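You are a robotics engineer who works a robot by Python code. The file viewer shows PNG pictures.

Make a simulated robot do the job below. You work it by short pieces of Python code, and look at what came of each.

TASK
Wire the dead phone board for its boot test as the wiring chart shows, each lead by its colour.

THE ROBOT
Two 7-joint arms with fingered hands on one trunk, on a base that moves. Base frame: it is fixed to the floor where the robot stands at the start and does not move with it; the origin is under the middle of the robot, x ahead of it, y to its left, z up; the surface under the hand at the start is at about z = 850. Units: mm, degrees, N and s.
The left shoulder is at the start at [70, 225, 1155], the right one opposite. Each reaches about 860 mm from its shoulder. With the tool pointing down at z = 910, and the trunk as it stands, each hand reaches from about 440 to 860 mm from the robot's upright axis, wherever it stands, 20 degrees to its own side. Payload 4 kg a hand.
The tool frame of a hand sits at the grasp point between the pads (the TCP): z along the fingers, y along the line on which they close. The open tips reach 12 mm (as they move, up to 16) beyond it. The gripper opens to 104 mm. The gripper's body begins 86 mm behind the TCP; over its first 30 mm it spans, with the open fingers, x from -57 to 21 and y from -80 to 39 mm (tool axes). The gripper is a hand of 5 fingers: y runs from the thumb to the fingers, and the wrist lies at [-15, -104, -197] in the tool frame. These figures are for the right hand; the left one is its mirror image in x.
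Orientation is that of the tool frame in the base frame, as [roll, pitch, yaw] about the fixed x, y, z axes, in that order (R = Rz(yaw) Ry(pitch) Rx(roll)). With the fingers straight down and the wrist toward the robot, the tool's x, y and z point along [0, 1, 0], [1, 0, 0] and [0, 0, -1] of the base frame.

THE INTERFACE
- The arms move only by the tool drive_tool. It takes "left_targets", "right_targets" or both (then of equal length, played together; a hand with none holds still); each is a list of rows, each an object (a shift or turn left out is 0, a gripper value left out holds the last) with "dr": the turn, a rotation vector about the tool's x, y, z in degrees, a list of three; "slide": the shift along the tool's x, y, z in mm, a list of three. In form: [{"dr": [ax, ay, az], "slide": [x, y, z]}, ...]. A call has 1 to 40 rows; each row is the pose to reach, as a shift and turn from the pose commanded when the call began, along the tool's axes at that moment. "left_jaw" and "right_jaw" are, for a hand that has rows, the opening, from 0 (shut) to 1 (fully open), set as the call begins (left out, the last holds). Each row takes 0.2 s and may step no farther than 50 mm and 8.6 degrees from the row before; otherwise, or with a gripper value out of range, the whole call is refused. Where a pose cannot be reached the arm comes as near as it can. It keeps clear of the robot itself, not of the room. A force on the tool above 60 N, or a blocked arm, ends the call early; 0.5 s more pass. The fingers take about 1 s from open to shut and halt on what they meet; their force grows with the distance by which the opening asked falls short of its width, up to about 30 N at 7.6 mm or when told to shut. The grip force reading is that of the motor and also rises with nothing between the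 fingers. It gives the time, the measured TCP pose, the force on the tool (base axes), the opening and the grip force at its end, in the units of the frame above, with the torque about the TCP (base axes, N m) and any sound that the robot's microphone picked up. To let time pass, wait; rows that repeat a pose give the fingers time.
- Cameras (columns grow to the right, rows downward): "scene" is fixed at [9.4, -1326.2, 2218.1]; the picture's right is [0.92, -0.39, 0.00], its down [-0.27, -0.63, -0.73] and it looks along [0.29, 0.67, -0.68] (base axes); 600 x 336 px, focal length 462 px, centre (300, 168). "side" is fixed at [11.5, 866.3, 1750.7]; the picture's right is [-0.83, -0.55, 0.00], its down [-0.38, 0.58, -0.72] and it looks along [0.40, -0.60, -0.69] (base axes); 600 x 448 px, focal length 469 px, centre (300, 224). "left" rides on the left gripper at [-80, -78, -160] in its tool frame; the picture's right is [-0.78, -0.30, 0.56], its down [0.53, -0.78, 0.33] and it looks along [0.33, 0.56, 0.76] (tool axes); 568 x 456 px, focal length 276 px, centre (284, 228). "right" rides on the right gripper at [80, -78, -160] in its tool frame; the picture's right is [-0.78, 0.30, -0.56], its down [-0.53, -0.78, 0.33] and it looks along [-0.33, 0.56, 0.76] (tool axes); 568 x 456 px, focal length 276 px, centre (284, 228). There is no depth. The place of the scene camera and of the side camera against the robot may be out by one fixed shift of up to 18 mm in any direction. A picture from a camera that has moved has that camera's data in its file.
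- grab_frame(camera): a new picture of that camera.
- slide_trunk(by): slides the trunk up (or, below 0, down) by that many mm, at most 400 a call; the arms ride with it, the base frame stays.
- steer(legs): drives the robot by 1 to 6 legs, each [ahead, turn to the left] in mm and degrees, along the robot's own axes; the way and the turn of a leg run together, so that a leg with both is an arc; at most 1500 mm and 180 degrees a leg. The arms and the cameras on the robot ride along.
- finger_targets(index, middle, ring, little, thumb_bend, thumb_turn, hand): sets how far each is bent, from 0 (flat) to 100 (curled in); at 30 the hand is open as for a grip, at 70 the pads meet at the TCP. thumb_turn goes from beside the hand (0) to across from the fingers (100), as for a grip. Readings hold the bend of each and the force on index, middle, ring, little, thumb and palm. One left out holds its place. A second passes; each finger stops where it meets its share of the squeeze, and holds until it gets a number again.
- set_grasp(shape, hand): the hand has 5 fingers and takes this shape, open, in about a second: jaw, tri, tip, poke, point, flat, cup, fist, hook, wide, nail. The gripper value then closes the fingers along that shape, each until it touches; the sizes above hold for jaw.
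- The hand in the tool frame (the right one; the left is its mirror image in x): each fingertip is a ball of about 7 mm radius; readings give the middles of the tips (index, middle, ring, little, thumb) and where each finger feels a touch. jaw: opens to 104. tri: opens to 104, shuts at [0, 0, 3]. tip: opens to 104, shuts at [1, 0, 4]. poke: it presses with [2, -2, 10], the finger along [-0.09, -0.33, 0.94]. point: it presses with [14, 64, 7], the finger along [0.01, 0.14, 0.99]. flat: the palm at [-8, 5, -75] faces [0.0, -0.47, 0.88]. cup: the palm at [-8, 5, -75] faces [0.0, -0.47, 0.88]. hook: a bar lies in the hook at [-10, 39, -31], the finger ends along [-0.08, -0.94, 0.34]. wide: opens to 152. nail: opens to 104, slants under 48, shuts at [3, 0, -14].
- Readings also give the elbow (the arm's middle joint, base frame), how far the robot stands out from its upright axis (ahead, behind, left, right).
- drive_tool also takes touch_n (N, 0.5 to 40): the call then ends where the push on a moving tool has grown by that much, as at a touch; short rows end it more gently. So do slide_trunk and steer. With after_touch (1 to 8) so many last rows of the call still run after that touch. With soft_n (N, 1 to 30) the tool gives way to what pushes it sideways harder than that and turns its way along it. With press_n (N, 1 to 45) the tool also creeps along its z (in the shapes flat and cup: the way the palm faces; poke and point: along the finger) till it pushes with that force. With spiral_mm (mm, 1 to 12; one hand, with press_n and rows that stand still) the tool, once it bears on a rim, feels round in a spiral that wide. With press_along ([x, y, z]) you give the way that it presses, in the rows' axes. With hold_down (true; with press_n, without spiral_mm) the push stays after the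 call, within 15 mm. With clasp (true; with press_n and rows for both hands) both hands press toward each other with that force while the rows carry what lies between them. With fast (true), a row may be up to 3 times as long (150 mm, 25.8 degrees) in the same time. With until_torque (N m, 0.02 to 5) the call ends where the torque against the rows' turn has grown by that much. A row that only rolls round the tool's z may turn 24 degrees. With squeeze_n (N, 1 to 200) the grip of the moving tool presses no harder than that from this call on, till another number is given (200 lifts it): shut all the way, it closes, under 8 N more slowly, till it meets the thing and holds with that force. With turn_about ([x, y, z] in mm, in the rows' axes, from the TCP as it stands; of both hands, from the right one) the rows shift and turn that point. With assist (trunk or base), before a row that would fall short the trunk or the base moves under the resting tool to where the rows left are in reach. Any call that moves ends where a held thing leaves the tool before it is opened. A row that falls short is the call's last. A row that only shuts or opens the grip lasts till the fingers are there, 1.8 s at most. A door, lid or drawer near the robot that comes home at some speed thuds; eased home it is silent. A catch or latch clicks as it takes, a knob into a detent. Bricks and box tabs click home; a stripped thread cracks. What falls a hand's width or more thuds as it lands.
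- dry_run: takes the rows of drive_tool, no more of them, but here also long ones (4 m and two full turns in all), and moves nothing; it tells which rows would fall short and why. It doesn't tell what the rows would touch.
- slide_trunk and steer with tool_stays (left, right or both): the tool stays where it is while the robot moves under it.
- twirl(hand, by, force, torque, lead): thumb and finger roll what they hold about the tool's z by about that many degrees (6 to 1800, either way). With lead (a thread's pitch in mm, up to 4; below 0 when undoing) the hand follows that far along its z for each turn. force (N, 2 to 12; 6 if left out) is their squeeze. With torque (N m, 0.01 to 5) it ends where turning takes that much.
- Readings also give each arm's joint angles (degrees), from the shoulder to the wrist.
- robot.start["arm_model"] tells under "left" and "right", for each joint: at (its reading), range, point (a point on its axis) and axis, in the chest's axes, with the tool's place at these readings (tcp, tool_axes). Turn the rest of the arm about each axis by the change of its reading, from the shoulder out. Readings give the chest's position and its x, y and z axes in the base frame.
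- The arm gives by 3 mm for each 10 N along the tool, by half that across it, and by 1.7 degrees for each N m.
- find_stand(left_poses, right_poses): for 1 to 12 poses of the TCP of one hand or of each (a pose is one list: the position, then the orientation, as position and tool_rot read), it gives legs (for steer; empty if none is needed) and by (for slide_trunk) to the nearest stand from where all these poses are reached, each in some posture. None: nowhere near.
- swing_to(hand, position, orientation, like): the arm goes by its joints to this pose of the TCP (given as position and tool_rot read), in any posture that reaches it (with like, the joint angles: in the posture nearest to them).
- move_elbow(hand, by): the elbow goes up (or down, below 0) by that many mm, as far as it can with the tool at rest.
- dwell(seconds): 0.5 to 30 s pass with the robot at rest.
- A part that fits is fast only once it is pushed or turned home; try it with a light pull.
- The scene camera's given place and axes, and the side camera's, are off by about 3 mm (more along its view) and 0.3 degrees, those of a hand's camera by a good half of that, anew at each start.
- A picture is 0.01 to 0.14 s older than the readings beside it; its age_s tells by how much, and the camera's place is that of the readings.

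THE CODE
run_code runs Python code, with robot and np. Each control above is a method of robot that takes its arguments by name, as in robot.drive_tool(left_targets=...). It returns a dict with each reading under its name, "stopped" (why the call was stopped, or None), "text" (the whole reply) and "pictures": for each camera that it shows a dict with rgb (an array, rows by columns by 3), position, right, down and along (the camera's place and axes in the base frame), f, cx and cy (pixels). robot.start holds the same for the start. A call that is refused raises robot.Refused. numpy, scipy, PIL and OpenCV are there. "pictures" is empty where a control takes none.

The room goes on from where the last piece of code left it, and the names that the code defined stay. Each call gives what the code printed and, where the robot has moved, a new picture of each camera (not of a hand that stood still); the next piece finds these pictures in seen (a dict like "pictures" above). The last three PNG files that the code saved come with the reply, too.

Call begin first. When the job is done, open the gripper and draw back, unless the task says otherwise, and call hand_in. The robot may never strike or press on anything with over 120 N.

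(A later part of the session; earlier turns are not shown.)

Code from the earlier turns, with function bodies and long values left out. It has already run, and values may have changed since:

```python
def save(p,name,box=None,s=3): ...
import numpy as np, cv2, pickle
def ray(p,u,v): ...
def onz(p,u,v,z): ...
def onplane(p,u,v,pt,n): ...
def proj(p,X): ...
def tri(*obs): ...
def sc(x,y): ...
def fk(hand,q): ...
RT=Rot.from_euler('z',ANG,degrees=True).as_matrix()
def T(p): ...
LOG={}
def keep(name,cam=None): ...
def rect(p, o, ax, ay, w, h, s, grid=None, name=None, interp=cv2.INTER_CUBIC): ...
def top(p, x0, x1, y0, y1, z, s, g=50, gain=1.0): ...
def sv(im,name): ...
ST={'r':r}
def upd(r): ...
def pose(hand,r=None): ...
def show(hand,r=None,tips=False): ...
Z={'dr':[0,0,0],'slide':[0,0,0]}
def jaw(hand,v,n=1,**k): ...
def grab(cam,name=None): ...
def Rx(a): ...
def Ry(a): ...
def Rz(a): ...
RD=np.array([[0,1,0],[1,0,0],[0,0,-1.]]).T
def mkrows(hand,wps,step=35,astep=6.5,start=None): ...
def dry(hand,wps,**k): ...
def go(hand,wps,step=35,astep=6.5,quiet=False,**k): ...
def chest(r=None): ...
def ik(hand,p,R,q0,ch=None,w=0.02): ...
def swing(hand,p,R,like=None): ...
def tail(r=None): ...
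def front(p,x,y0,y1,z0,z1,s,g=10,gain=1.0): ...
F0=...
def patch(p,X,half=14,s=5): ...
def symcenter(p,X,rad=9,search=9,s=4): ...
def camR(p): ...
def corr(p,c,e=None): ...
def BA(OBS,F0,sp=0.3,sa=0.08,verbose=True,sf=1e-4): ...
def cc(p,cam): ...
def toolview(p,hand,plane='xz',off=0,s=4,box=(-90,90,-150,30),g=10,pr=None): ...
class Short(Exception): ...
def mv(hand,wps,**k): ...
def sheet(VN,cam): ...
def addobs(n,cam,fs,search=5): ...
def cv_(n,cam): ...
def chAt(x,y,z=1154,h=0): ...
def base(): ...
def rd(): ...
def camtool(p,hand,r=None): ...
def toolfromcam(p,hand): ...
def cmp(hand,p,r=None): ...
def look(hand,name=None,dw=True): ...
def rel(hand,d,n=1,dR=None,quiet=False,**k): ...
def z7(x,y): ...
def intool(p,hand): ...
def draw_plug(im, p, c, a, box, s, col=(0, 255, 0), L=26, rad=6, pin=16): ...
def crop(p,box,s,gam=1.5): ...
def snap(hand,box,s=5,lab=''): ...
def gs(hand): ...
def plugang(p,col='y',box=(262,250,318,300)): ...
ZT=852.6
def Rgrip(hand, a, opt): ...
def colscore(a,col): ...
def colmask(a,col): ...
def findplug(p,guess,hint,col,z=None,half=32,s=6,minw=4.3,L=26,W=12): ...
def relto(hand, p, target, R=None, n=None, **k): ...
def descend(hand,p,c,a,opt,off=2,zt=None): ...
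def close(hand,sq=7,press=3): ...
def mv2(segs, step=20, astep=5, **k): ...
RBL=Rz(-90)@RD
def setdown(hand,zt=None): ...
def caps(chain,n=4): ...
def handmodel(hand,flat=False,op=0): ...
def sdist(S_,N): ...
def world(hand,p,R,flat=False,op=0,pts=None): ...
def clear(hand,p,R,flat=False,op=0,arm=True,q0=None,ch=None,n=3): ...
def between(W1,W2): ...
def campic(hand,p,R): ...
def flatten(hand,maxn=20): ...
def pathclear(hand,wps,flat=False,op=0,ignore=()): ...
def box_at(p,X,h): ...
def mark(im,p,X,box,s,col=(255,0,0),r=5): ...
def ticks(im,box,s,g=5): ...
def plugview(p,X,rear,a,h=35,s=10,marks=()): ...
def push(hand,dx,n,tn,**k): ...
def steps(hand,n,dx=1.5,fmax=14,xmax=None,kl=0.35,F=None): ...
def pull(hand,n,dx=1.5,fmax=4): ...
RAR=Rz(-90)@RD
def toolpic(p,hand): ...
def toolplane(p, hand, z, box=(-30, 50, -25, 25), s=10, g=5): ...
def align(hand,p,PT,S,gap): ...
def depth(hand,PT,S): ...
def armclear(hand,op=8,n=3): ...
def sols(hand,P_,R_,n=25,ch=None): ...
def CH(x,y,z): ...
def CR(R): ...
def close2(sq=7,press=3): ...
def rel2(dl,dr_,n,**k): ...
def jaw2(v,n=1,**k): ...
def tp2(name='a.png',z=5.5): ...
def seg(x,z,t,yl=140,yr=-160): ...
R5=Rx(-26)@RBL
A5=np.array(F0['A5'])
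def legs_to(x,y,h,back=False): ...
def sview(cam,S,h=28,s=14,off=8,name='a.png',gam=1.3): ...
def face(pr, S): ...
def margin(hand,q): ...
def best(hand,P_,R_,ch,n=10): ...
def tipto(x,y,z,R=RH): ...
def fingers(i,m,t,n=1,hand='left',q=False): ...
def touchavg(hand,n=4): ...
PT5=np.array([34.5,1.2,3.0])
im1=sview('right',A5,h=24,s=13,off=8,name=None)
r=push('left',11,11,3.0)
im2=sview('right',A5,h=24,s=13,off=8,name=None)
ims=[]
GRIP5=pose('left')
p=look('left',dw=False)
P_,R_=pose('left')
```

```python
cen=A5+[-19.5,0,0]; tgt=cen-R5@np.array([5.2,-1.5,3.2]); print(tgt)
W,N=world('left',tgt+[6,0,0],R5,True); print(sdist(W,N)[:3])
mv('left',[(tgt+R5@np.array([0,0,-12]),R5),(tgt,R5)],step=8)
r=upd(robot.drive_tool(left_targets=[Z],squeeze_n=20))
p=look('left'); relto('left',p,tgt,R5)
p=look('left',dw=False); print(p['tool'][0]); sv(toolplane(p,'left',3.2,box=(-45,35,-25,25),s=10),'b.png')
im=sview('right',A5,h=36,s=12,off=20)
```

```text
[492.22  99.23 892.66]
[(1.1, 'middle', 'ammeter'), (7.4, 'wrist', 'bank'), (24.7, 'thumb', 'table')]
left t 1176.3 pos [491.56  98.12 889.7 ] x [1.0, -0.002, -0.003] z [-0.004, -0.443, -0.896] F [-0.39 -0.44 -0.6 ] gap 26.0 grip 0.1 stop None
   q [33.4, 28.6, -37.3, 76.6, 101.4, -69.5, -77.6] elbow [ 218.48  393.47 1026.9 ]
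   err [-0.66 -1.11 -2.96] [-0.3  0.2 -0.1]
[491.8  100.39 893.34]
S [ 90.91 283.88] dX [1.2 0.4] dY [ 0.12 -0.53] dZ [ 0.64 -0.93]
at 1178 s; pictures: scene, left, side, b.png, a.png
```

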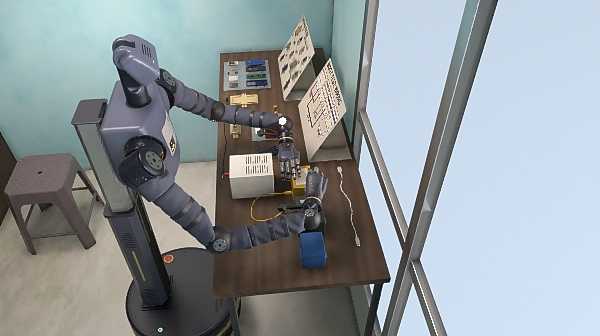

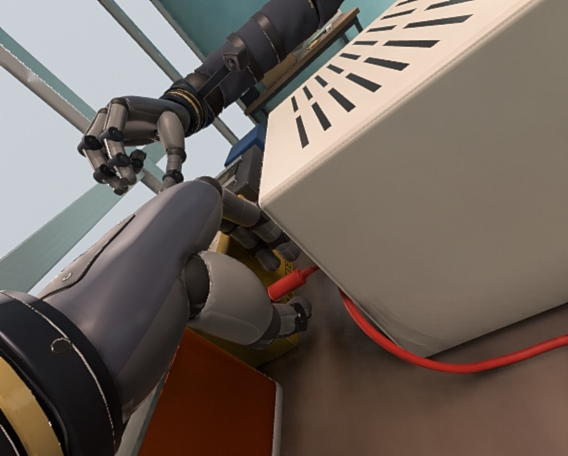

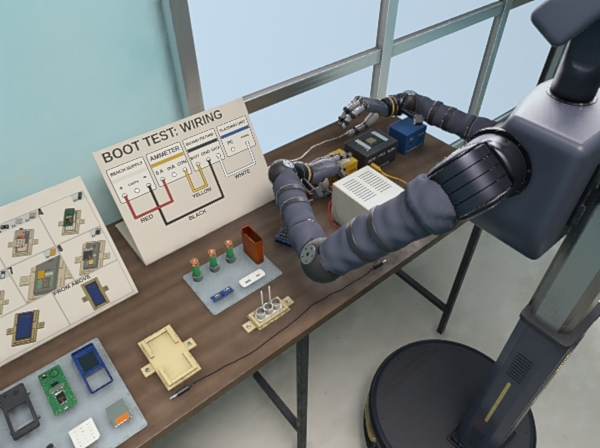

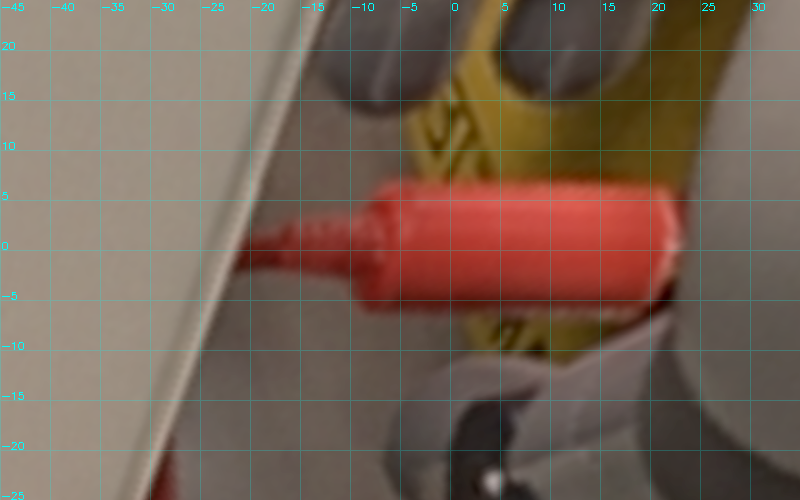

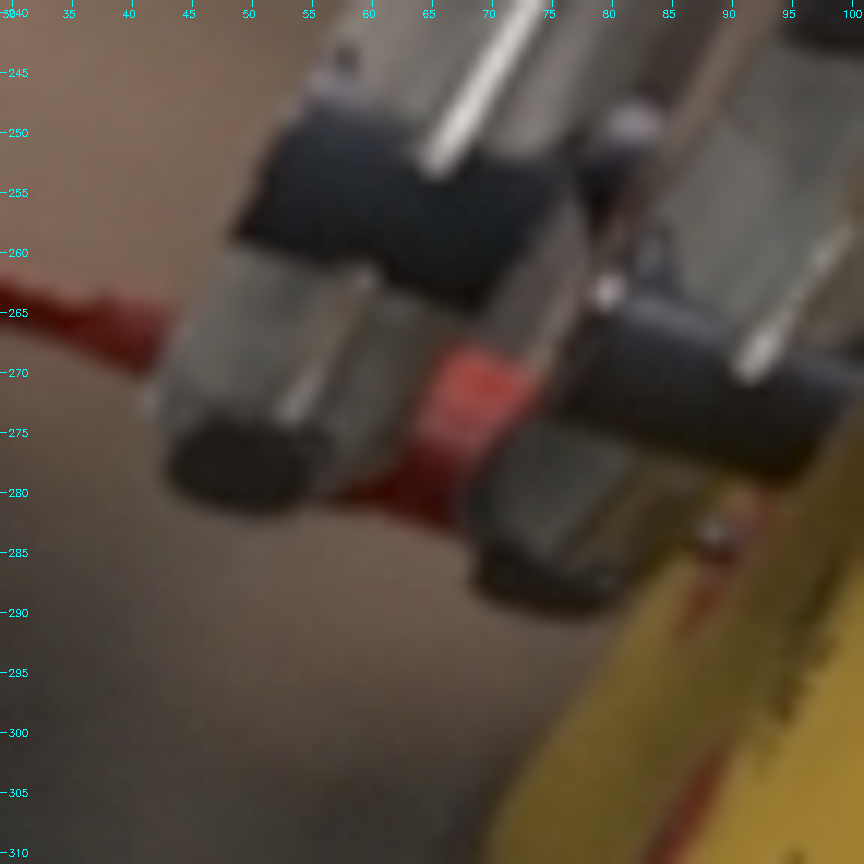

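```python
rel('left',[0.8,0,0],1,quiet=True)
for i in range(3):
    r=fingers(71,71,72,1)
    if r['left_finger forces'][4]>14: break
show('left'); ims=[]
if r['left_finger forces'][4]>9:
  for k in range(4):
    steps('left',3,1.5,16,xmax=500.5,kl=0.15)
    ims.append(sview('right',A5,h=17,s=11,off=5,name=None)[:360,:360])
    F=RT.T@np.array(ST['r']['left_wrist_force'])
    if -F[0]>15.5 or pose('left')[0][0]>500.5 or ST['r']['stopped']: break
  sv(np.hstack(ims),'a.png'); gs('left')
p=look('left',dw=False); sv(toolplane(p,'left',3.2,box=(-45,35,-25,25),s=10),'b.png')
```

```text
t 1179.8 gap 7.0 grip 11.6 ff [3.8, 5.3, 0.0, 0.1, 12.9, 0.0] tips [-6.4, 13.2, 4.9] [11.8, 12.3, 5.6] [-1.5, -7.9, 3.6] touch [[-5.7, 7.7, 5.4], [10.7, 6.4, 5.9], None, None, [-1.1, -4.0, 6.3]] None
[64.0, 65.0, 0.0, 0.0, 77.0, 100.0]
t 1181.1 gap 8.7 grip 5.7 ff [3.4, 4.1, 0.1, 0.0, 3.5, 0.1] tips [-7.5, 3.9, 2.6] [9.8, 4.6, 2.3] [1.9, -19.3, 6.0] touch [[-6.6, -0.6, 4.4], [9.6, -0.3, 4.0], None, None, [0.5, -11.9, 7.9]] None
[71.0, 71.0, 0.0, 0.0, 33.0, 100.0]
t 1182.4 gap 6.1 grip 13.6 ff [6.3, 7.6, 0.0, 0.0, 12.6, 0.0] tips [-8.2, 7.9, 4.5] [9.0, 8.3, 3.2] [-0.8, -13.1, 5.5] touch [[-7.0, 3.7, 6.1], [9.7, 4.3, 4.9], None, None, [-1.7, -8.2, 5.8]] None
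[70.0, 70.0, 0.0, 0.0, 72.0, 100.0]
left t 1182.4 pos [492.95 101.06 894.5 ] x [1.0, -0.003, 0.0] z [-0.002, -0.435, -0.9] F [1.56 0.7  2.5 ] gap 6.1 grip 13.6 stop None
   q [33.6, 29.1, -37.3, 77.5, 101.1, -69.6, -76.8] elbow [ 217.82  398.92 1030.2 ]
0 [493.01 101.19 894.6 ] F [-2.57 -0.17  1.2 ] ff [6.2, 7.2, 13.4] tipx -8.2 9.0 -1.5 [] 
1 [493.37 100.04 894.8 ] F [-5.34  0.33  1.7 ] ff [6.3, 7.0, 13.4] tipx -8.2 9.0 -1.9 [] 
2 [493.87  99.78 895.  ] F [-7.55  0.37  2.7 ] ff [6.4, 6.7, 13.5] tipx -7.0 9.0 -1.9 [] 
S [ 91.79 284.44] dX [1.19 0.4 ] dY [ 0.12 -0.52] dZ [ 0.64 -0.92]
0 [494.63 100.02 894.8 ] F [-8.8   1.34  1.9 ] ff [6.4, 6.7, 13.3] tipx -7.0 9.0 -1.9 [] 
1 [495.02 100.14 895.  ] F [-10.3    0.46   1.2 ] ff [6.4, 6.9, 13.2] tipx -7.0 9.0 -3.0 [] 
2 [495.51  99.56 895.6 ] F [-11.99   1.5    2.6 ] ff [6.6, 7.1, 13.5] tipx -7.0 9.0 -3.0 [] 
S [ 92.   285.65] dX [1.18 0.4 ] dY [ 0.12 -0.53] dZ [ 0.64 -0.92]
0 [498.23 100.93 896.4 ] F [-11.38   0.54   2.2 ] ff [6.3, 6.6, 12.8] tipx -7.0 9.0 -4.2 [] 
1 [499.18 100.91 896.4 ] F [-13.06   1.9    1.8 ] ff [6.1, 6.6, 12.7] tipx -7.0 9.0 -5.2 [] 
2 [500.05 101.81 896.5 ] F [-12.98   0.98   1.4 ] ff [5.7, 8.7, 12.8] tipx -7.0 9.0 -5.2 [] 
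S [ 92.04 285.61] dX [1.18 0.4 ] dY [ 0.12 -0.53] dZ [ 0.64 -0.92]
0 [500.46 101.83 896.4 ] F [-13.52   1.03   1.6 ] ff [5.8, 10.3, 12.9] tipx -7.0 9.0 -5.2 [] 
1 [501.38 100.23 896.7 ] F [-15.48  -0.74   1.1 ] ff [2.6, 14.5, 4.1] tipx -6.2 9.2 -2.2 ['heard: snap'] 
S [ 92.76 285.97] dX [1.18 0.4 ] dY [ 0.11 -0.53] dZ [ 0.64 -0.92]
t 1187.7 gap 6.4 grip 10.3 ff [2.6, 14.5, 0.0, 0.0, 4.1, 0.1] tips [-6.2, 7.1, 3.7] [9.2, 6.1, 2.1] [-2.2, -13.8, 5.1] touch [[-6.8, 1.7, 5.6], [15.0, 26.7, -13.5], None, None, [-1.0, -8.4, 6.2]] None
at 1188 s; pictures: scene, left, side, a.png, b.png
```

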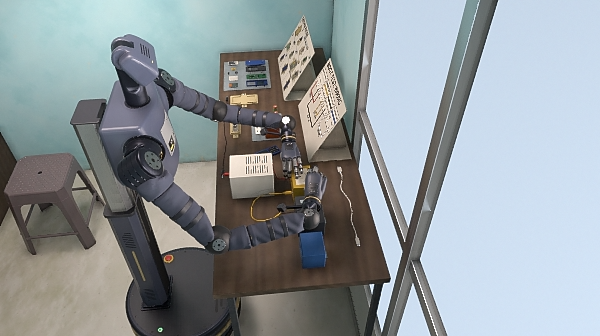

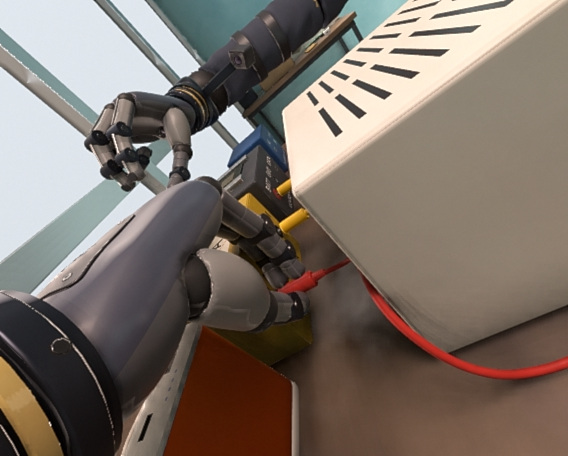

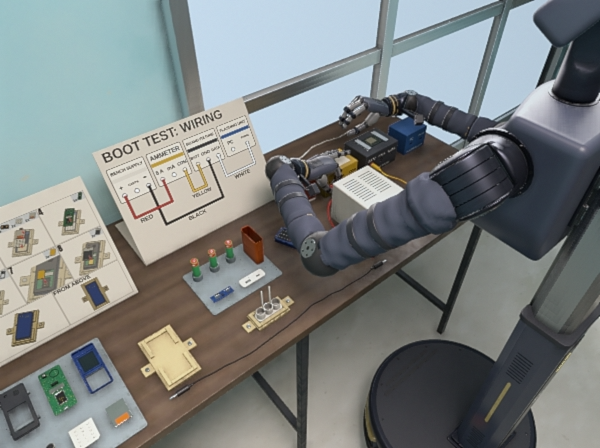

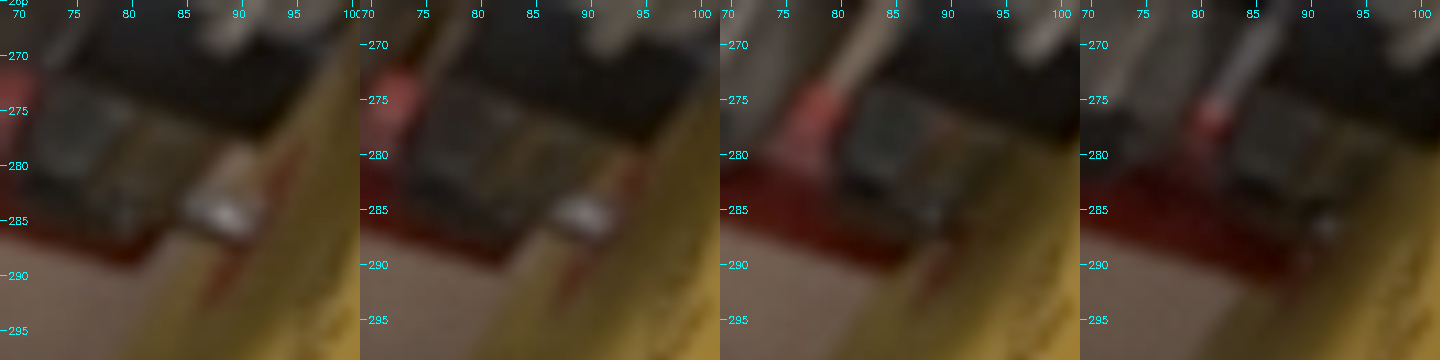

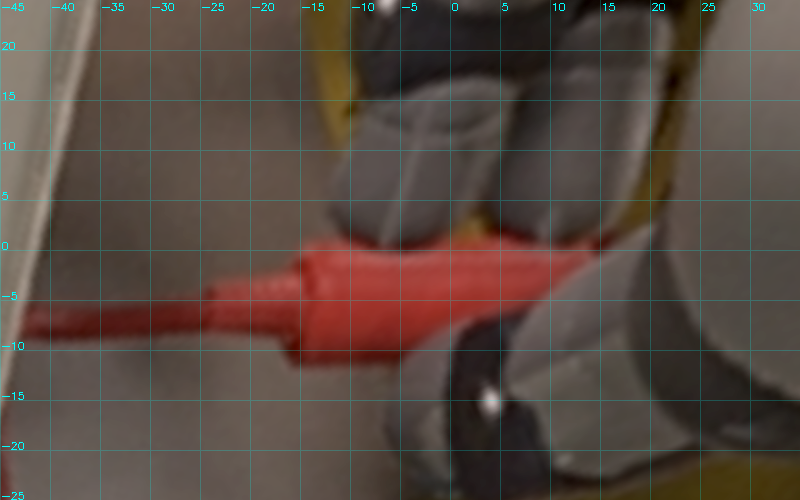

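```python
print(ST['r']['text'][-400:])
r=rel('left',[-4.5,0,0],3,quiet=True); show('left'); gs('left'); tail()
r=fingers(60,60,58,1); tail()
P_,R_=pose('left'); r=rel('left',R_@np.array([-4,0,-26]),3,quiet=True); tail()
im=sview('right',A5,h=32,s=13,off=14)
p=look('left',dw=False); sv(plugview(p,A5-[12,0,0],None,None,h=40,s=10),'b.png')
```

```text
2, 64.4, 118.8, -62.6, -87.4]
right_elbow: [144.4, -362.6, 1024.3]
left joints allow a turn about the tool's z of: [110.0, -220.0]
trunk travel left (down, up): [-763.0, 177.0]
robot x, y, heading: [-17.3, 25.7, -17.4]
stands out: [664.0, 270.0, 445.0, 392.0]
chest position: [-21.2, 27.4, 1269.0]
chest axes: [[0.9557, -0.2943, 0.0026], [0.2943, 0.9557, -0.0001], [-0.0024, 0.0009, 1.0]]
heard: snap
left t 1188.9 pos [501.6  100.51 897.1 ] x [1.0, -0.007, -0.0] z [-0.003, -0.432, -0.902] F [-6.7   0.32  0.7 ] gap 9.4 grip 7.8 stop None
   q [35.4, 27.9, -37.4, 74.6, 101.2, -71.0, -77.6] elbow [ 229.06  388.07 1035.6 ]
t 1188.9 gap 9.4 grip 7.8 ff [0.6, 9.7, 0.0, 0.0, 5.2, 0.0] tips [-6.9, 7.3, 3.2] [9.2, 6.0, 3.4] [6.4, -12.6, 2.7] touch [[-8.1, 2.0, 7.4], [10.6, 3.8, 5.0], None, None, [7.3, -9.0, 5.8]] None
left joints allow a turn about the tool's z of: [110.0, -160.0]
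t 1190.2 gap 36.9 grip 2.0 ff [0.0, 5.0, 0.0, 0.1, 0.0, 0.0] tips [-7.0, 19.5, 2.1] [8.5, 23.6, 4.9] [9.7, -28.5, 1.3] touch [None, [14.0, 39.7, -13.7], None, None, None] None
[61.0, 57.0, 0.0, 0.0, 48.0, 100.0]

left joints allow a turn about the tool's z of: [120.0, -160.0]
S [ 91.72 284.31] dX [1.19 0.4 ] dY [ 0.12 -0.52] dZ [ 0.64 -0.92]
at 1191 s; pictures: scene, left, side, a.png, b.png
```

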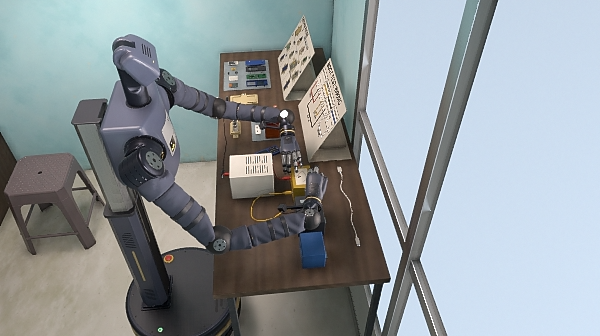

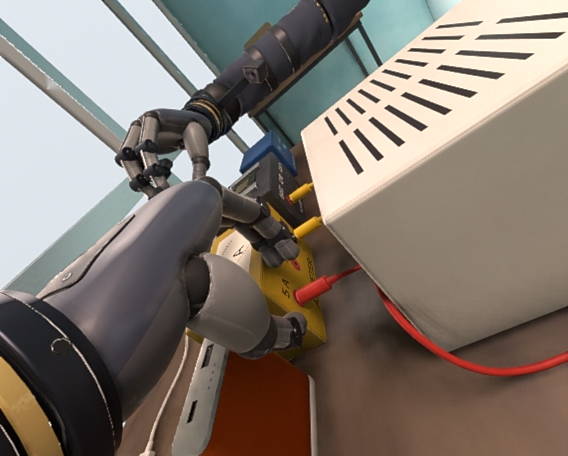

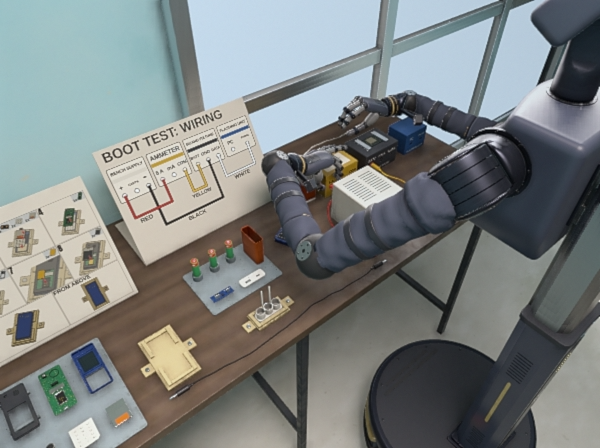

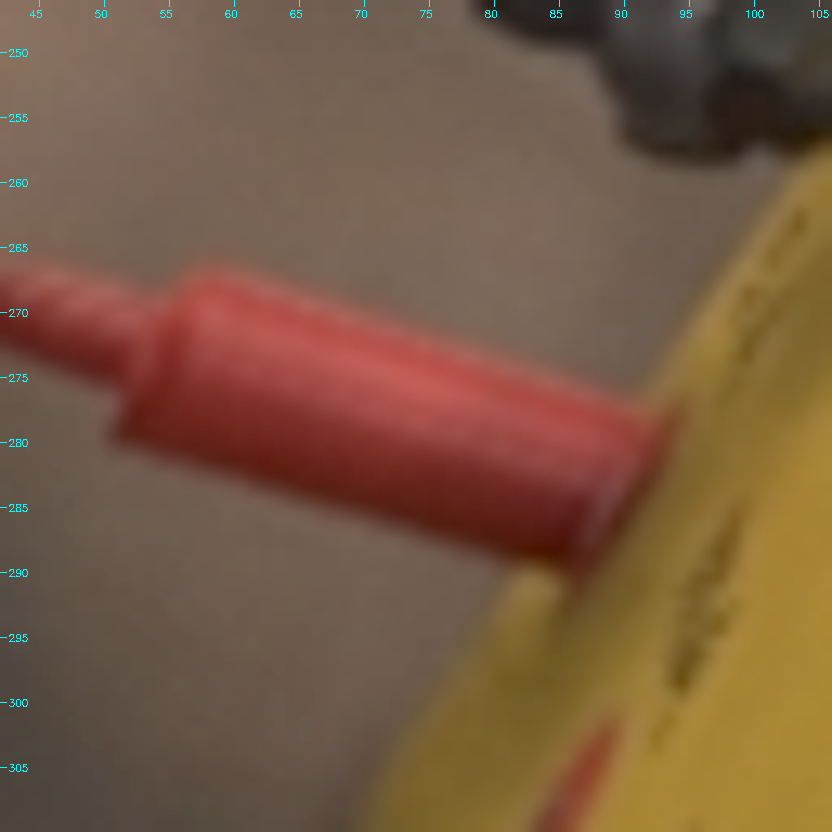

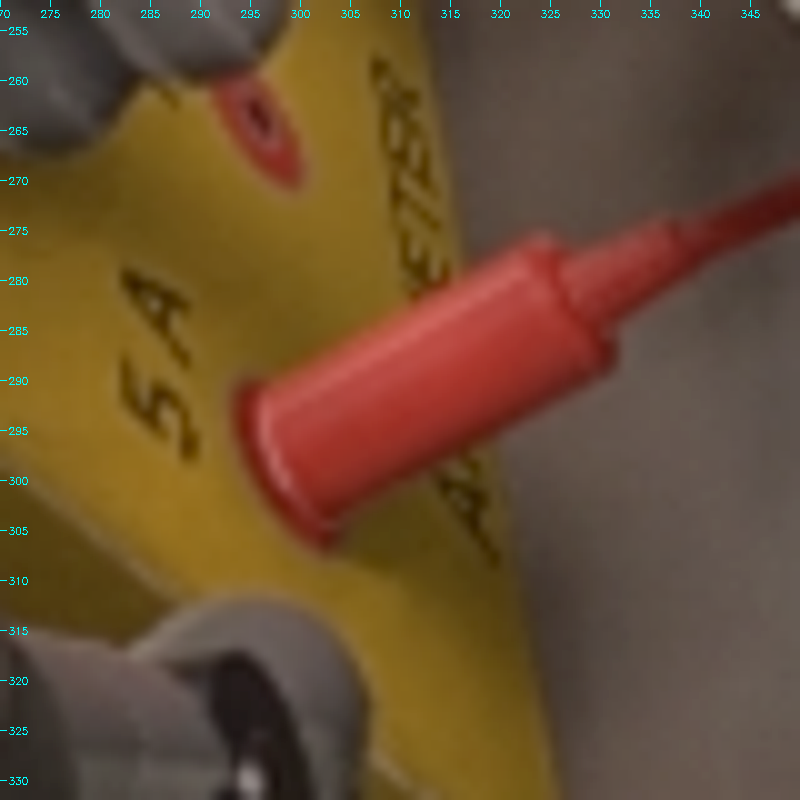

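```python
HEARD=[]
def _h(r):
    for l in r['text'].split('\n'):
        if l.startswith('heard'): HEARD.append((r.get('t'),l)); print('>>>',r.get('t'),l)
def upd(r):
    ST['r']=r; _h(r); return r
def grab(cam,name=None):
    g=robot.grab_frame(camera=cam); _h(g); p=T(g['pictures'][cam])
    if name: LOG[name]=p
    return p
P_,R_=pose('left')
wps=[(P_+[-12,6,10],R5),((476,172,940),R5),((468,240,965),R5),((440,290,1030),Rx(-10)@Rz(30)@RBL)]
print(pathclear('left',wps,flat=True,op=8))
mv('left',wps,step=20)
r=upd(robot.drive_tool(left_targets=[Z],left_jaw=0.27,squeeze_n=200)); print(r['left_fingertips'])
p=look('left'); sv(top(p,200,600,30,400,ZT+3,2.4,20,1.2),'a.png')
COM=np.array(F0['COM']); BATT=np.array(F0['BATT'])
for nm,S in (('COM',COM),('BATT',BATT)):
    for lean in (20,30,40):
        R_=Rx(lean)@RAR; P_=S+[-14,0,0]-R_@np.array([4,-1.5,3.3])
        W,N=world('right',P_,R_,False,op=8); print(nm,lean,sdist(W,N)[:3],best('right',P_,R_,None))
```

```text
[(1.6, 'middle', 'ammeter'), (12.0, 'index', 'supply'), (10.9, 'index', 'supply'), (55.5, 'index', 'supply')]
left t 1194.6 pos [ 440.13  289.48 1032.3 ] x [0.863, 0.496, -0.091] z [-0.001, -0.179, -0.984] F [ 0.3  -0.95 -0.8 ] gap 35.4 grip 0.2 stop None
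   q [27.2, 67.1, -24.4, 109.3, 101.3, -64.6, -34.3] elbow [ 123.38  547.14 1156.4 ]
   err [ 0.13 -0.52  2.3 ] [-0.3   0.08  0.3 ]
[[-8.4, 17.4, 3.6], [8.3, 18.8, 3.6], [24.5, -6.6, -54.7], [36.3, -7.9, -61.9], [-0.1, -19.1, 1.7]]
COM 20 [(1.8, 'index', 'ammeter'), (1.8, 'index', 'fixture'), (22.4, 'index', 'table')] (26.9, [81, 8, -105, 76, -101, 88, -18], [369, -228, 1210])
COM 30 [(-2.2, 'index', 'fixture'), (1.8, 'index', 'ammeter'), (19.5, 'index', 'table')] (35.2, [80, 14, -103, 82, -100, 80, -20], [363, -267, 1206])
COM 40 [(-3.5, 'index', 'fixture'), (1.8, 'index', 'ammeter'), (14.6, 'index', 'clamps')] (19.9, [52, 17, -64, 85, -125, 95, -33], [304, -286, 1080])
BATT 20 [(-1.5, 'index', 'fixture'), (15.6, 'index', 'clamps'), (22.5, 'index', 'table')] (30.5, [84, 20, -109, 86, -101, 85, -20], [359, -300, 1227])
BATT 30 [(-2.2, 'index', 'fixture'), (14.5, 'index', 'clamps'), (19.6, 'index', 'table')] (36.0, [85, 26, -111, 90, -97, 73, -23], [349, -331, 1237])
BATT 40 [(-3.5, 'index', 'fixture'), (13.8, 'index', 'clamps'), (15.6, 'middle', 'table')] (30.3, [61, 33, -77, 91, -113, 85, -33], [299, -366, 1132])
at 1196 s; pictures: scene, left, side, a.png
```

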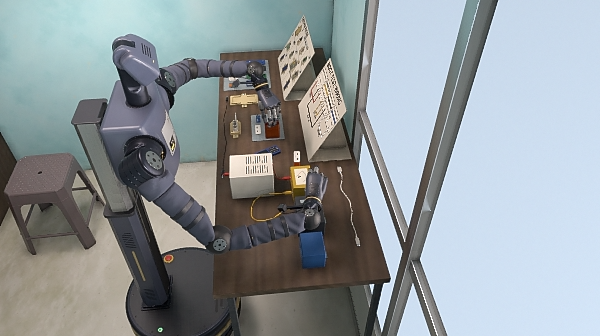

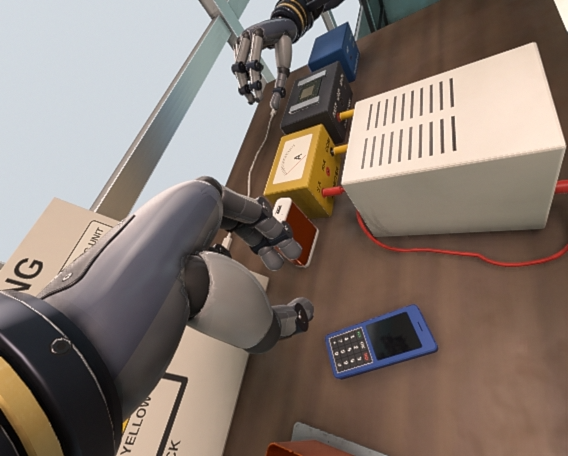

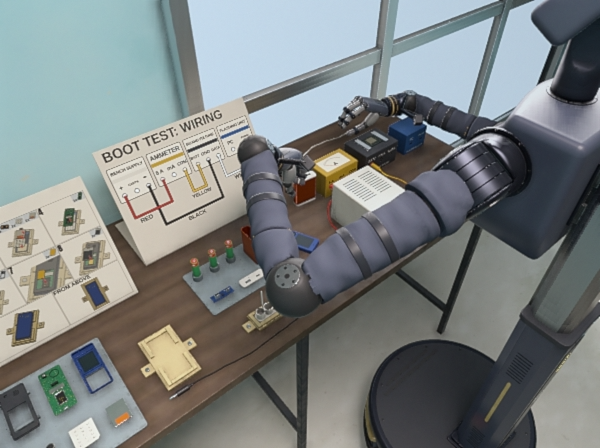

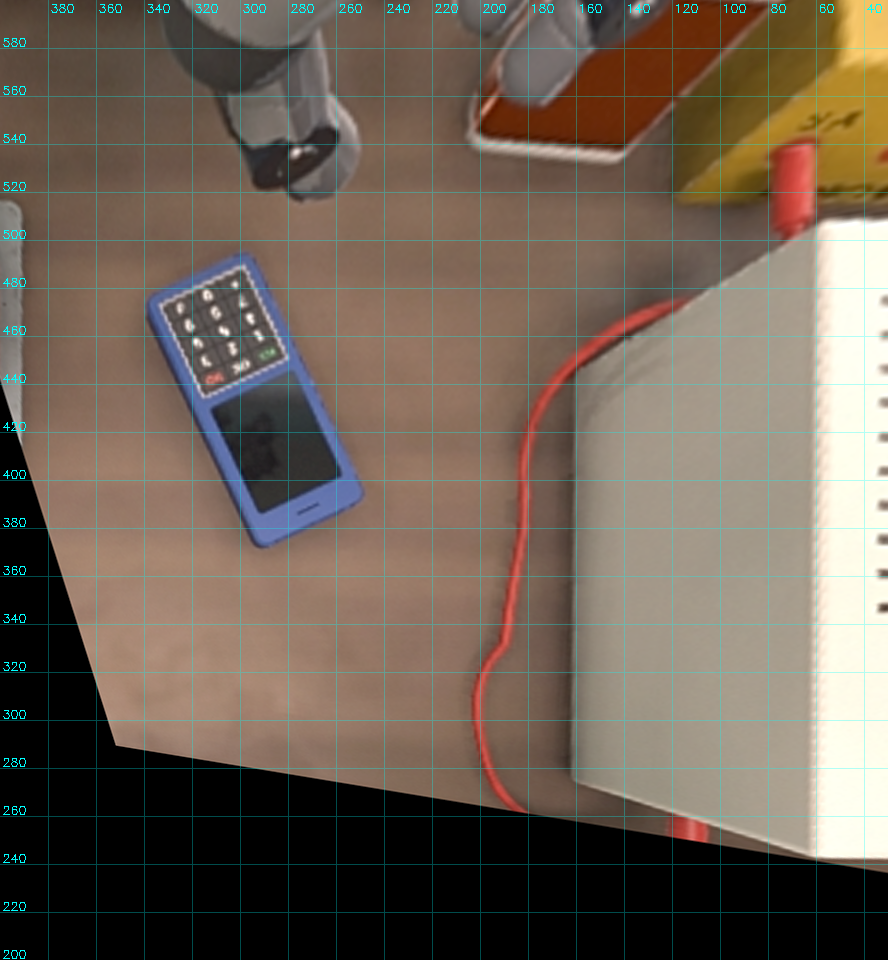

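```python
RY=Ry(-3)@Rx(20)@RAR
for nm,S in (('COM',COM),('BATT',BATT)):
    P_=S+[-14,0,0]-RY@np.array([4.5,-1.5,3.3])
    for op in (0,6):
        W,N=world('right',P_-[6*(op>0),0,0],RY,False,op=op); print(nm,P_,sdist(W,N)[:4])
mv('right',[((560,-120,1060),Rz(60)@Ry(-50)@RD),((450,-250,1130),Rz(10)@Ry(-25)@RD)])
print(best('right',(460,-200,1110),RY,None))
swing('right',(460,-200,1110),RY,like=[90,35,-100,100,-100,85,-20])
Pb=BATT+[-19.5,0,0]-RY@np.array([4.5,-1.5,3.3])
wps=[(Pb+RY@np.array([-10,0,-90]),RY),(Pb+RY@np.array([0,0,-40]),RY)]
print(pathclear('right',wps,op=8)); mv('right',wps); print(armclear('right'))
p=look('right'); sv(plugview(p,BATT-[20,0,0],None,None,h=50,s=8,marks=(BATT,BATT-[33.5,0,0])),'a.png')
```

```text
COM [498.55  12.49 891.33] [(2.0, 'index', 'ammeter'), (7.0, 'index', 'fixture'), (19.8, 'palm2', 'supply'), (24.4, 'middle', 'table')]
COM [498.55  12.49 891.33] [(8.0, 'index', 'ammeter'), (9.4, 'index', 'fixture'), (19.3, 'palm2', 'supply'), (22.4, 'middle', 'table')]
BATT [498.57 -70.63 891.39] [(1.1, 'index', 'fixture'), (18.8, 'index', 'clamps'), (24.5, 'middle', 'table'), (43.0, 'thumb', 'ammeter')]
BATT [498.57 -70.63 891.39] [(7.0, 'index', 'fixture'), (22.4, 'middle', 'table'), (24.8, 'index', 'clamps'), (40.8, 'thumb', 'ammeter')]
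right t 1199.2 pos [ 449.22 -249.19 1130.  ] x [-0.175, 0.984, 0.003] z [0.416, 0.077, -0.906] F [-0.27  0.54  0.5 ] gap 28.4 grip 0.1 stop None
   q [8.7, 67.0, -0.1, 141.7, 41.8, -65.3, 42.6] elbow [  86.09 -507.77 1143.8 ]
   err [-0.78  0.81 -0.  ] [0.2  0.03 0.1 ]
(9.1, [102, 48, -93, 111, 88, -106, 152], [275, -436, 1315])
right t 1204.1 pos [ 459.71 -200.46 1109.4 ] x [0.999, 0.002, 0.052] z [0.049, 0.345, -0.937] F [ 0.81 -0.59 -0.2 ] gap 28.4 grip 0.1 stop None
   q [101.9, 48.3, -94.5, 111.6, -91.6, 104.8, -28.0] elbow [ 275.58 -437.54 1321.  ]
[(40.1, 'index', 'fixture'), (8.8, 'index', 'fixture')]
right t 1206.0 pos [491.66 -83.47 930.  ] x [0.999, -0.002, 0.051] z [0.048, 0.34, -0.939] F [-0.33 -0.94  0.8 ] gap 28.4 grip 0.0 stop None
   q [84.5, 25.0, -105.1, 94.3, -104.6, 88.5, -16.9] elbow [ 351.54 -326.64 1241.9 ]
   err [0.56 0.85 1.07] [-0.1   0.1  -0.11]
[(8.3, 'index', 'fixture'), (26.3, 'index', 'clamps'), (54.5, 'thumb', 'ammeter')]
at 1207 s; pictures: scene, right, side, a.png
```

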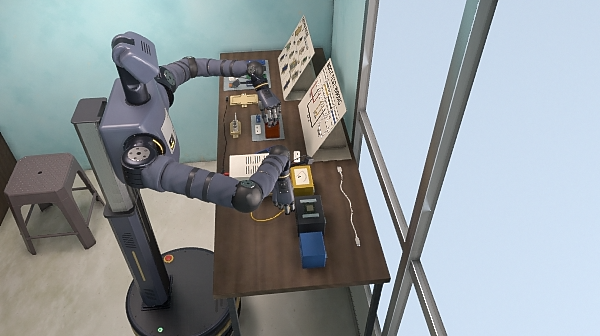

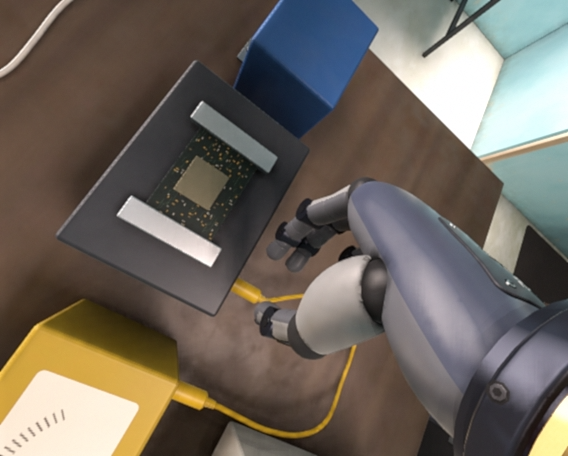

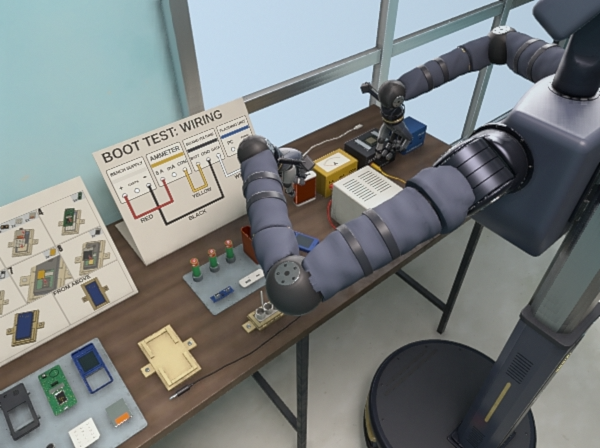

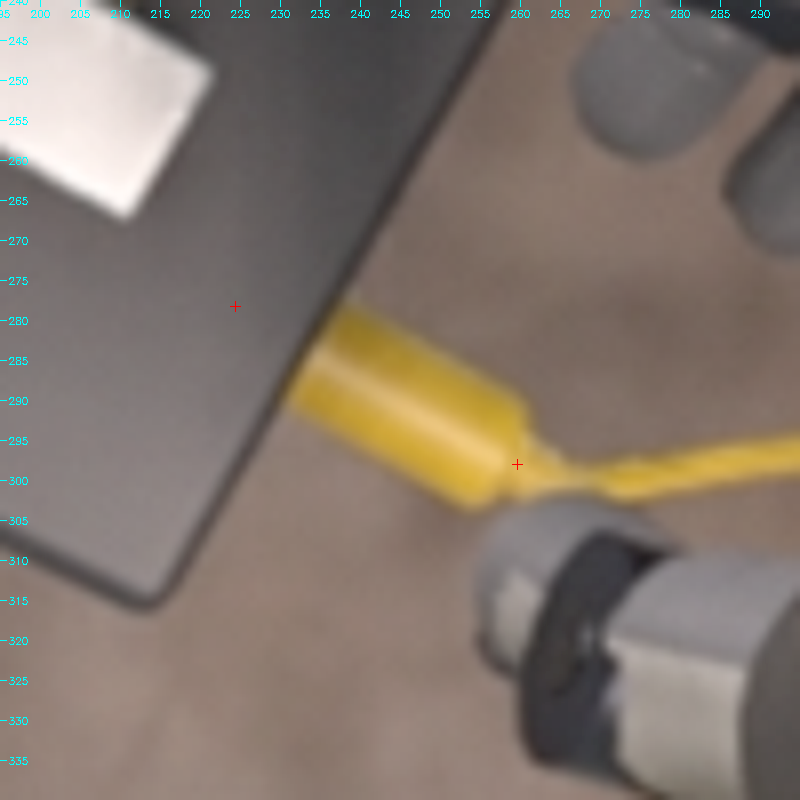

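```python
import inspect
print(pose('right'))
print(Pb, RY)
```

```text
(array([491.66, -83.47, 930.  ]), array([[ 1.  ,  0.01,  0.05],
       [-0.  , -0.94,  0.34],
       [ 0.05, -0.34, -0.94]]))
[493.07 -70.63 891.39] [[ 1.    0.02  0.05]
 [ 0.   -0.94  0.34]
 [ 0.05 -0.34 -0.94]]
at 1207 s; pictures: none, as the robot has not moved
```

```python
p=look('right'); print(p['tool'][0])
tg=Pb+np.array([0.8,0,0])
mid=tg-RY[:,2]*12
relto('right',p,mid,RY,n=2)
p=look('right'); print(p['tool'][0])
r=relto('right',p,tg,RY,n=6,touch_n=2.5); show('right'); gs('right')
p=look('right'); print(p['tool'][0])
sv(toolplane(p,'right',3.3,(-35,40,-25,25),10),'a.png')
```

```text
[491.91 -83.69 930.64]
[492.84 -76.02 902.8 ]
right t 1209.9 pos [495.75 -68.68 888.7 ] x [0.998, -0.005, 0.058] z [0.056, 0.34, -0.939] F [ 0.72 -0.62 -0.5 ] gap 28.4 grip 0.0 stop None
   q [80.3, 21.3, -106.7, 89.2, -107.8, 85.2, -16.2] elbow [ 355.46 -307.3  1217.6 ]
t 1209.9 gap 28.4 grip 0.0 ff [0.1, 0.0, 0.0, 0.0, 0.1, 0.0] tips [8.6, 20.7, 4.6] [-9.8, 20.6, 4.2] [0.0, -22.6, 2.9] touch None None
[494.81 -68.87 889.48]
at 1210 s; pictures: scene, right, side, a.png
```

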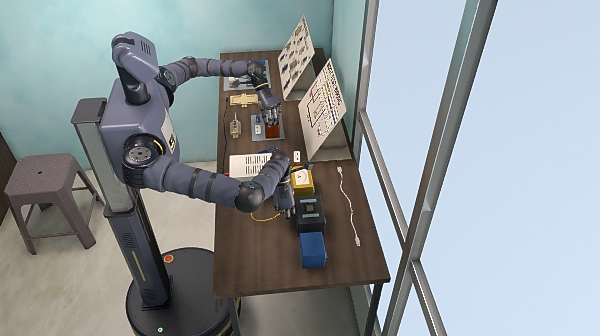

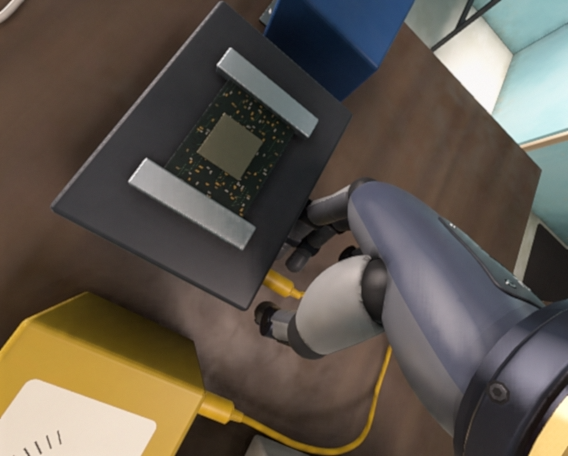

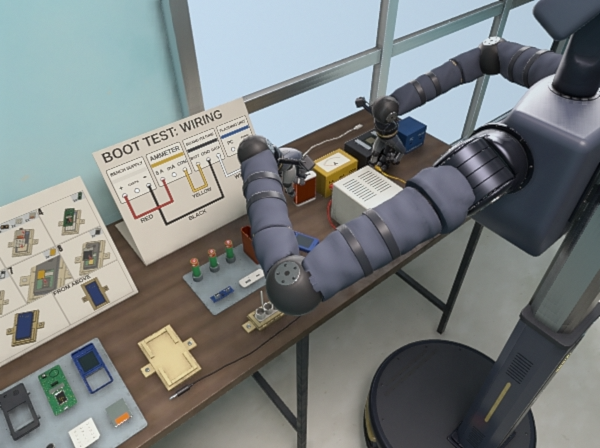

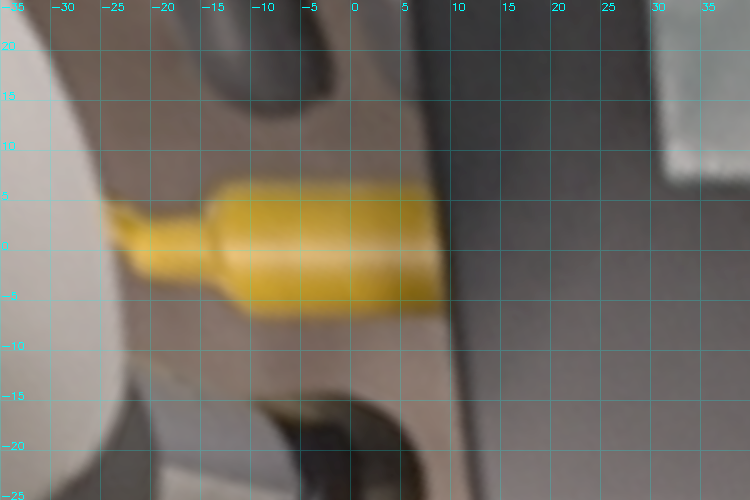

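```python
rel('right',np.array([-2.8,0,0])-RY[:,2]*2.0,2,quiet=True)
p=look('right'); print(p['tool'][0], pose('right')[0])
P_,R_=p['tool']; print('plug axis in tool',R_.T@(BATT+[-20,0,0]-P_))
sv(toolplane(p,'right',3.3,(-35,40,-25,25),10),'a.png')
```

```text
[491.92 -70.75 892.04] [491.72 -70.88 892.3 ]
plug axis in tool [ 5.08 -1.4   4.02]
at 1212 s; pictures: scene, right, side, a.png
```

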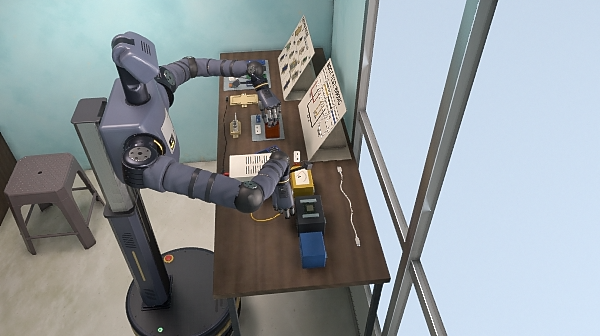

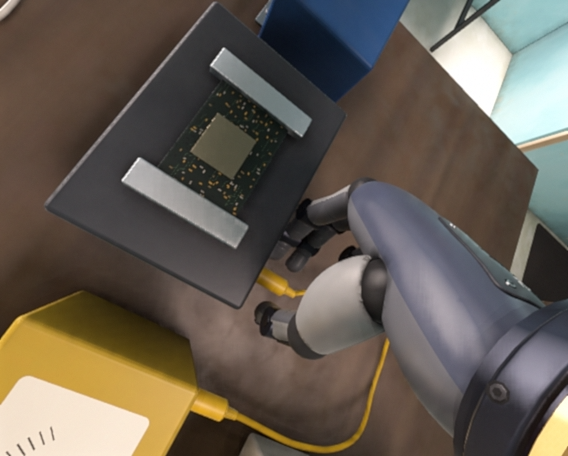

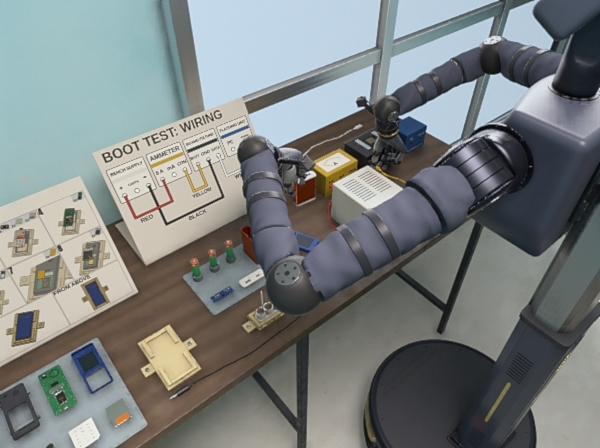

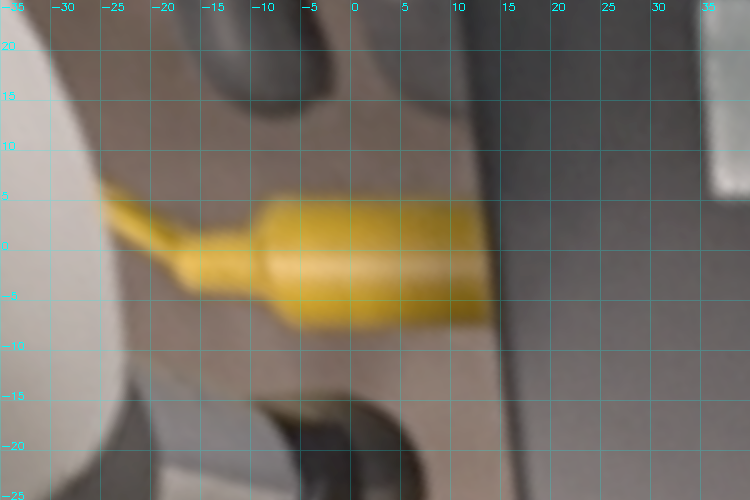

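```python
rel('right',np.array([1.2,0,0])+RY[:,2]*0.6,1,quiet=True)
r=jaw('right',0,n=8,squeeze_n=20); gs('right'); show('right')
steps('right',8,1.3,15,xmax=500.0,kl=0.15); gs('right')
```

```text
t 1215.0 gap 3.8 grip 20.0 ff [12.7, 10.0, 0.1, 0.0, 20.2, 0.0] tips [11.8, 8.1, 5.0] [-6.6, 8.3, 4.3] [1.1, -13.1, 3.2] touch [[10.8, 4.0, 2.9], [-6.4, 4.3, 2.9], None, None, [0.4, -8.1, 2.7]] None
right t 1215.0 pos [491.26 -72.07 889.6 ] x [0.998, -0.009, 0.056] z [0.055, 0.34, -0.939] F [-2.57 -2.16 -0.1 ] gap 3.8 grip 20.0 stop None
   q [80.4, 21.7, -106.7, 90.0, -107.7, 85.4, -15.8] elbow [ 352.6  -311.54 1218.  ]
0 [491.51 -72.2  889.4 ] F [-3.81 -2.23  0.4 ] ff [12.7, 9.9, 20.3] tipx 11.8 -6.6 1.1 [] 
1 [491.66 -72.37 889.7 ] F [-5.12 -2.75 -0.6 ] ff [12.9, 10.0, 20.1] tipx 11.8 -6.6 1.1 [] 
2 [492.46 -71.91 892.  ] F [-6.54 -1.2   0.  ] ff [12.0, 9.7, 20.0] tipx 11.8 -6.6 1.1 [] 
3 [493.59 -72.5  889.7 ] F [-8.15 -1.07 -0.7 ] ff [12.4, 8.9, 20.0] tipx 10.1 -8.8 0.0 [] 
4 [493.65 -72.37 889.7 ] F [-9.43 -2.    0.1 ] ff [12.8, 9.3, 19.9] tipx 10.1 -8.8 0.0 [] 
5 [493.87 -72.73 889.8 ] F [-10.91  -1.62  -0.1 ] ff [14.1, 6.9, 20.1] tipx 10.9 -9.4 0.0 [] 
6 [496.57 -71.99 889.5 ] F [-11.42  -1.67   1.8 ] ff [14.6, 6.8, 20.5] tipx 11.4 -9.1 1.2 [] 
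>>> 1219.0 heard: snap
7 [495.69 -71.84 889.  ] F [-9.83 -1.07 -1.  ] ff [13.6, 10.1, 21.4] tipx 10.2 -7.1 1.2 ['heard: snap'] 
t 1219.0 gap 2.9 grip 19.9 ff [13.6, 10.1, 0.0, 0.0, 21.4, 0.0] tips [10.2, 7.3, 4.7] [-7.1, 7.8, 3.8] [1.2, -12.5, 2.9] touch [[11.4, 2.9, 4.4], [-5.6, 3.8, 3.3], None, None, [1.8, -7.6, 2.8]] None
at 1219 s; pictures: scene, right, side
```

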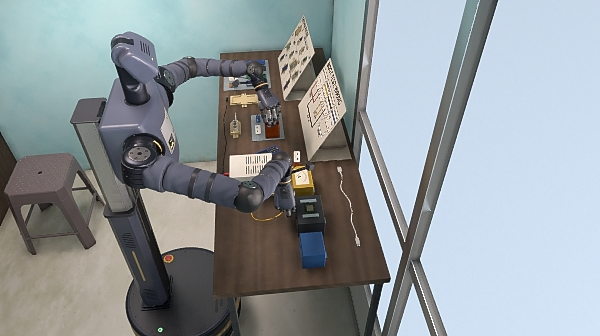

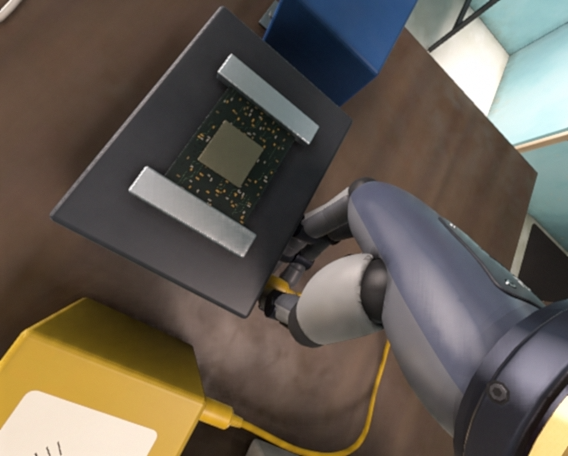

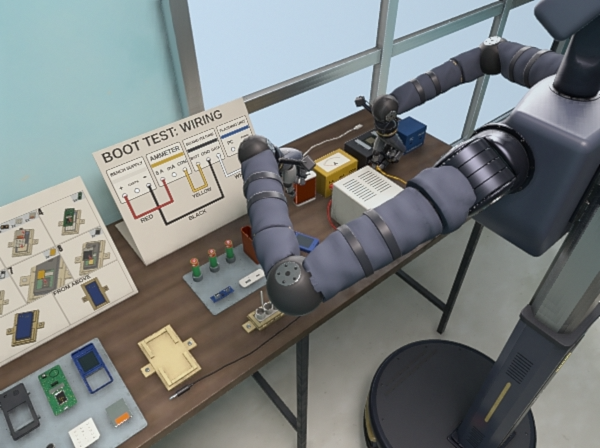

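```python
steps('right',2,1.2,11.5,xmax=500.0,kl=0.15)
F=RT.T@np.array(ST['r']['right_wrist_force'])
rel('right',[-4.5,0,0],3,quiet=True); show('right')
jaw('right',0.25,n=3); gs('right')
p=look('right'); print(p['tool'][0], pose('right')[0])
sv(toolplane(p,'right',3.3,(-35,40,-25,25),10),'a.png')
sv(top(p,460,530,-95,40,889,8,10),'b.png')
```

```text
0 [495.91 -71.88 889.1 ] F [-10.73  -0.51   0.8 ] ff [14.5, 10.0, 21.9] tipx 10.2 -7.1 1.2 [] 
1 [496.23 -71.89 889.1 ] F [-14.51  -1.17  -0.3 ] ff [15.8, 10.2, 21.9] tipx 10.2 -7.1 1.2 [] 
right t 1220.8 pos [495.66 -71.75 889.1 ] x [0.999, -0.005, 0.047] z [0.046, 0.34, -0.939] F [-8.44 -1.48  0.6 ] gap 3.1 grip 20.1 stop None
   q [80.3, 21.4, -106.5, 88.2, -107.0, 85.3, -17.7] elbow [ 353.43 -304.47 1219.4 ]
t 1223.8 gap 26.5 grip 0.1 ff [0.1, 0.0, 0.0, 0.0, 0.0, 0.0] tips [9.1, 19.1, 4.4] [-9.5, 19.9, 4.1] [0.5, -21.0, 3.4] touch None None
[496.53 -71.74 890.15] [496.49 -71.39 889.3 ]
at 1224 s; pictures: scene, right, side, a.png, b.png
```

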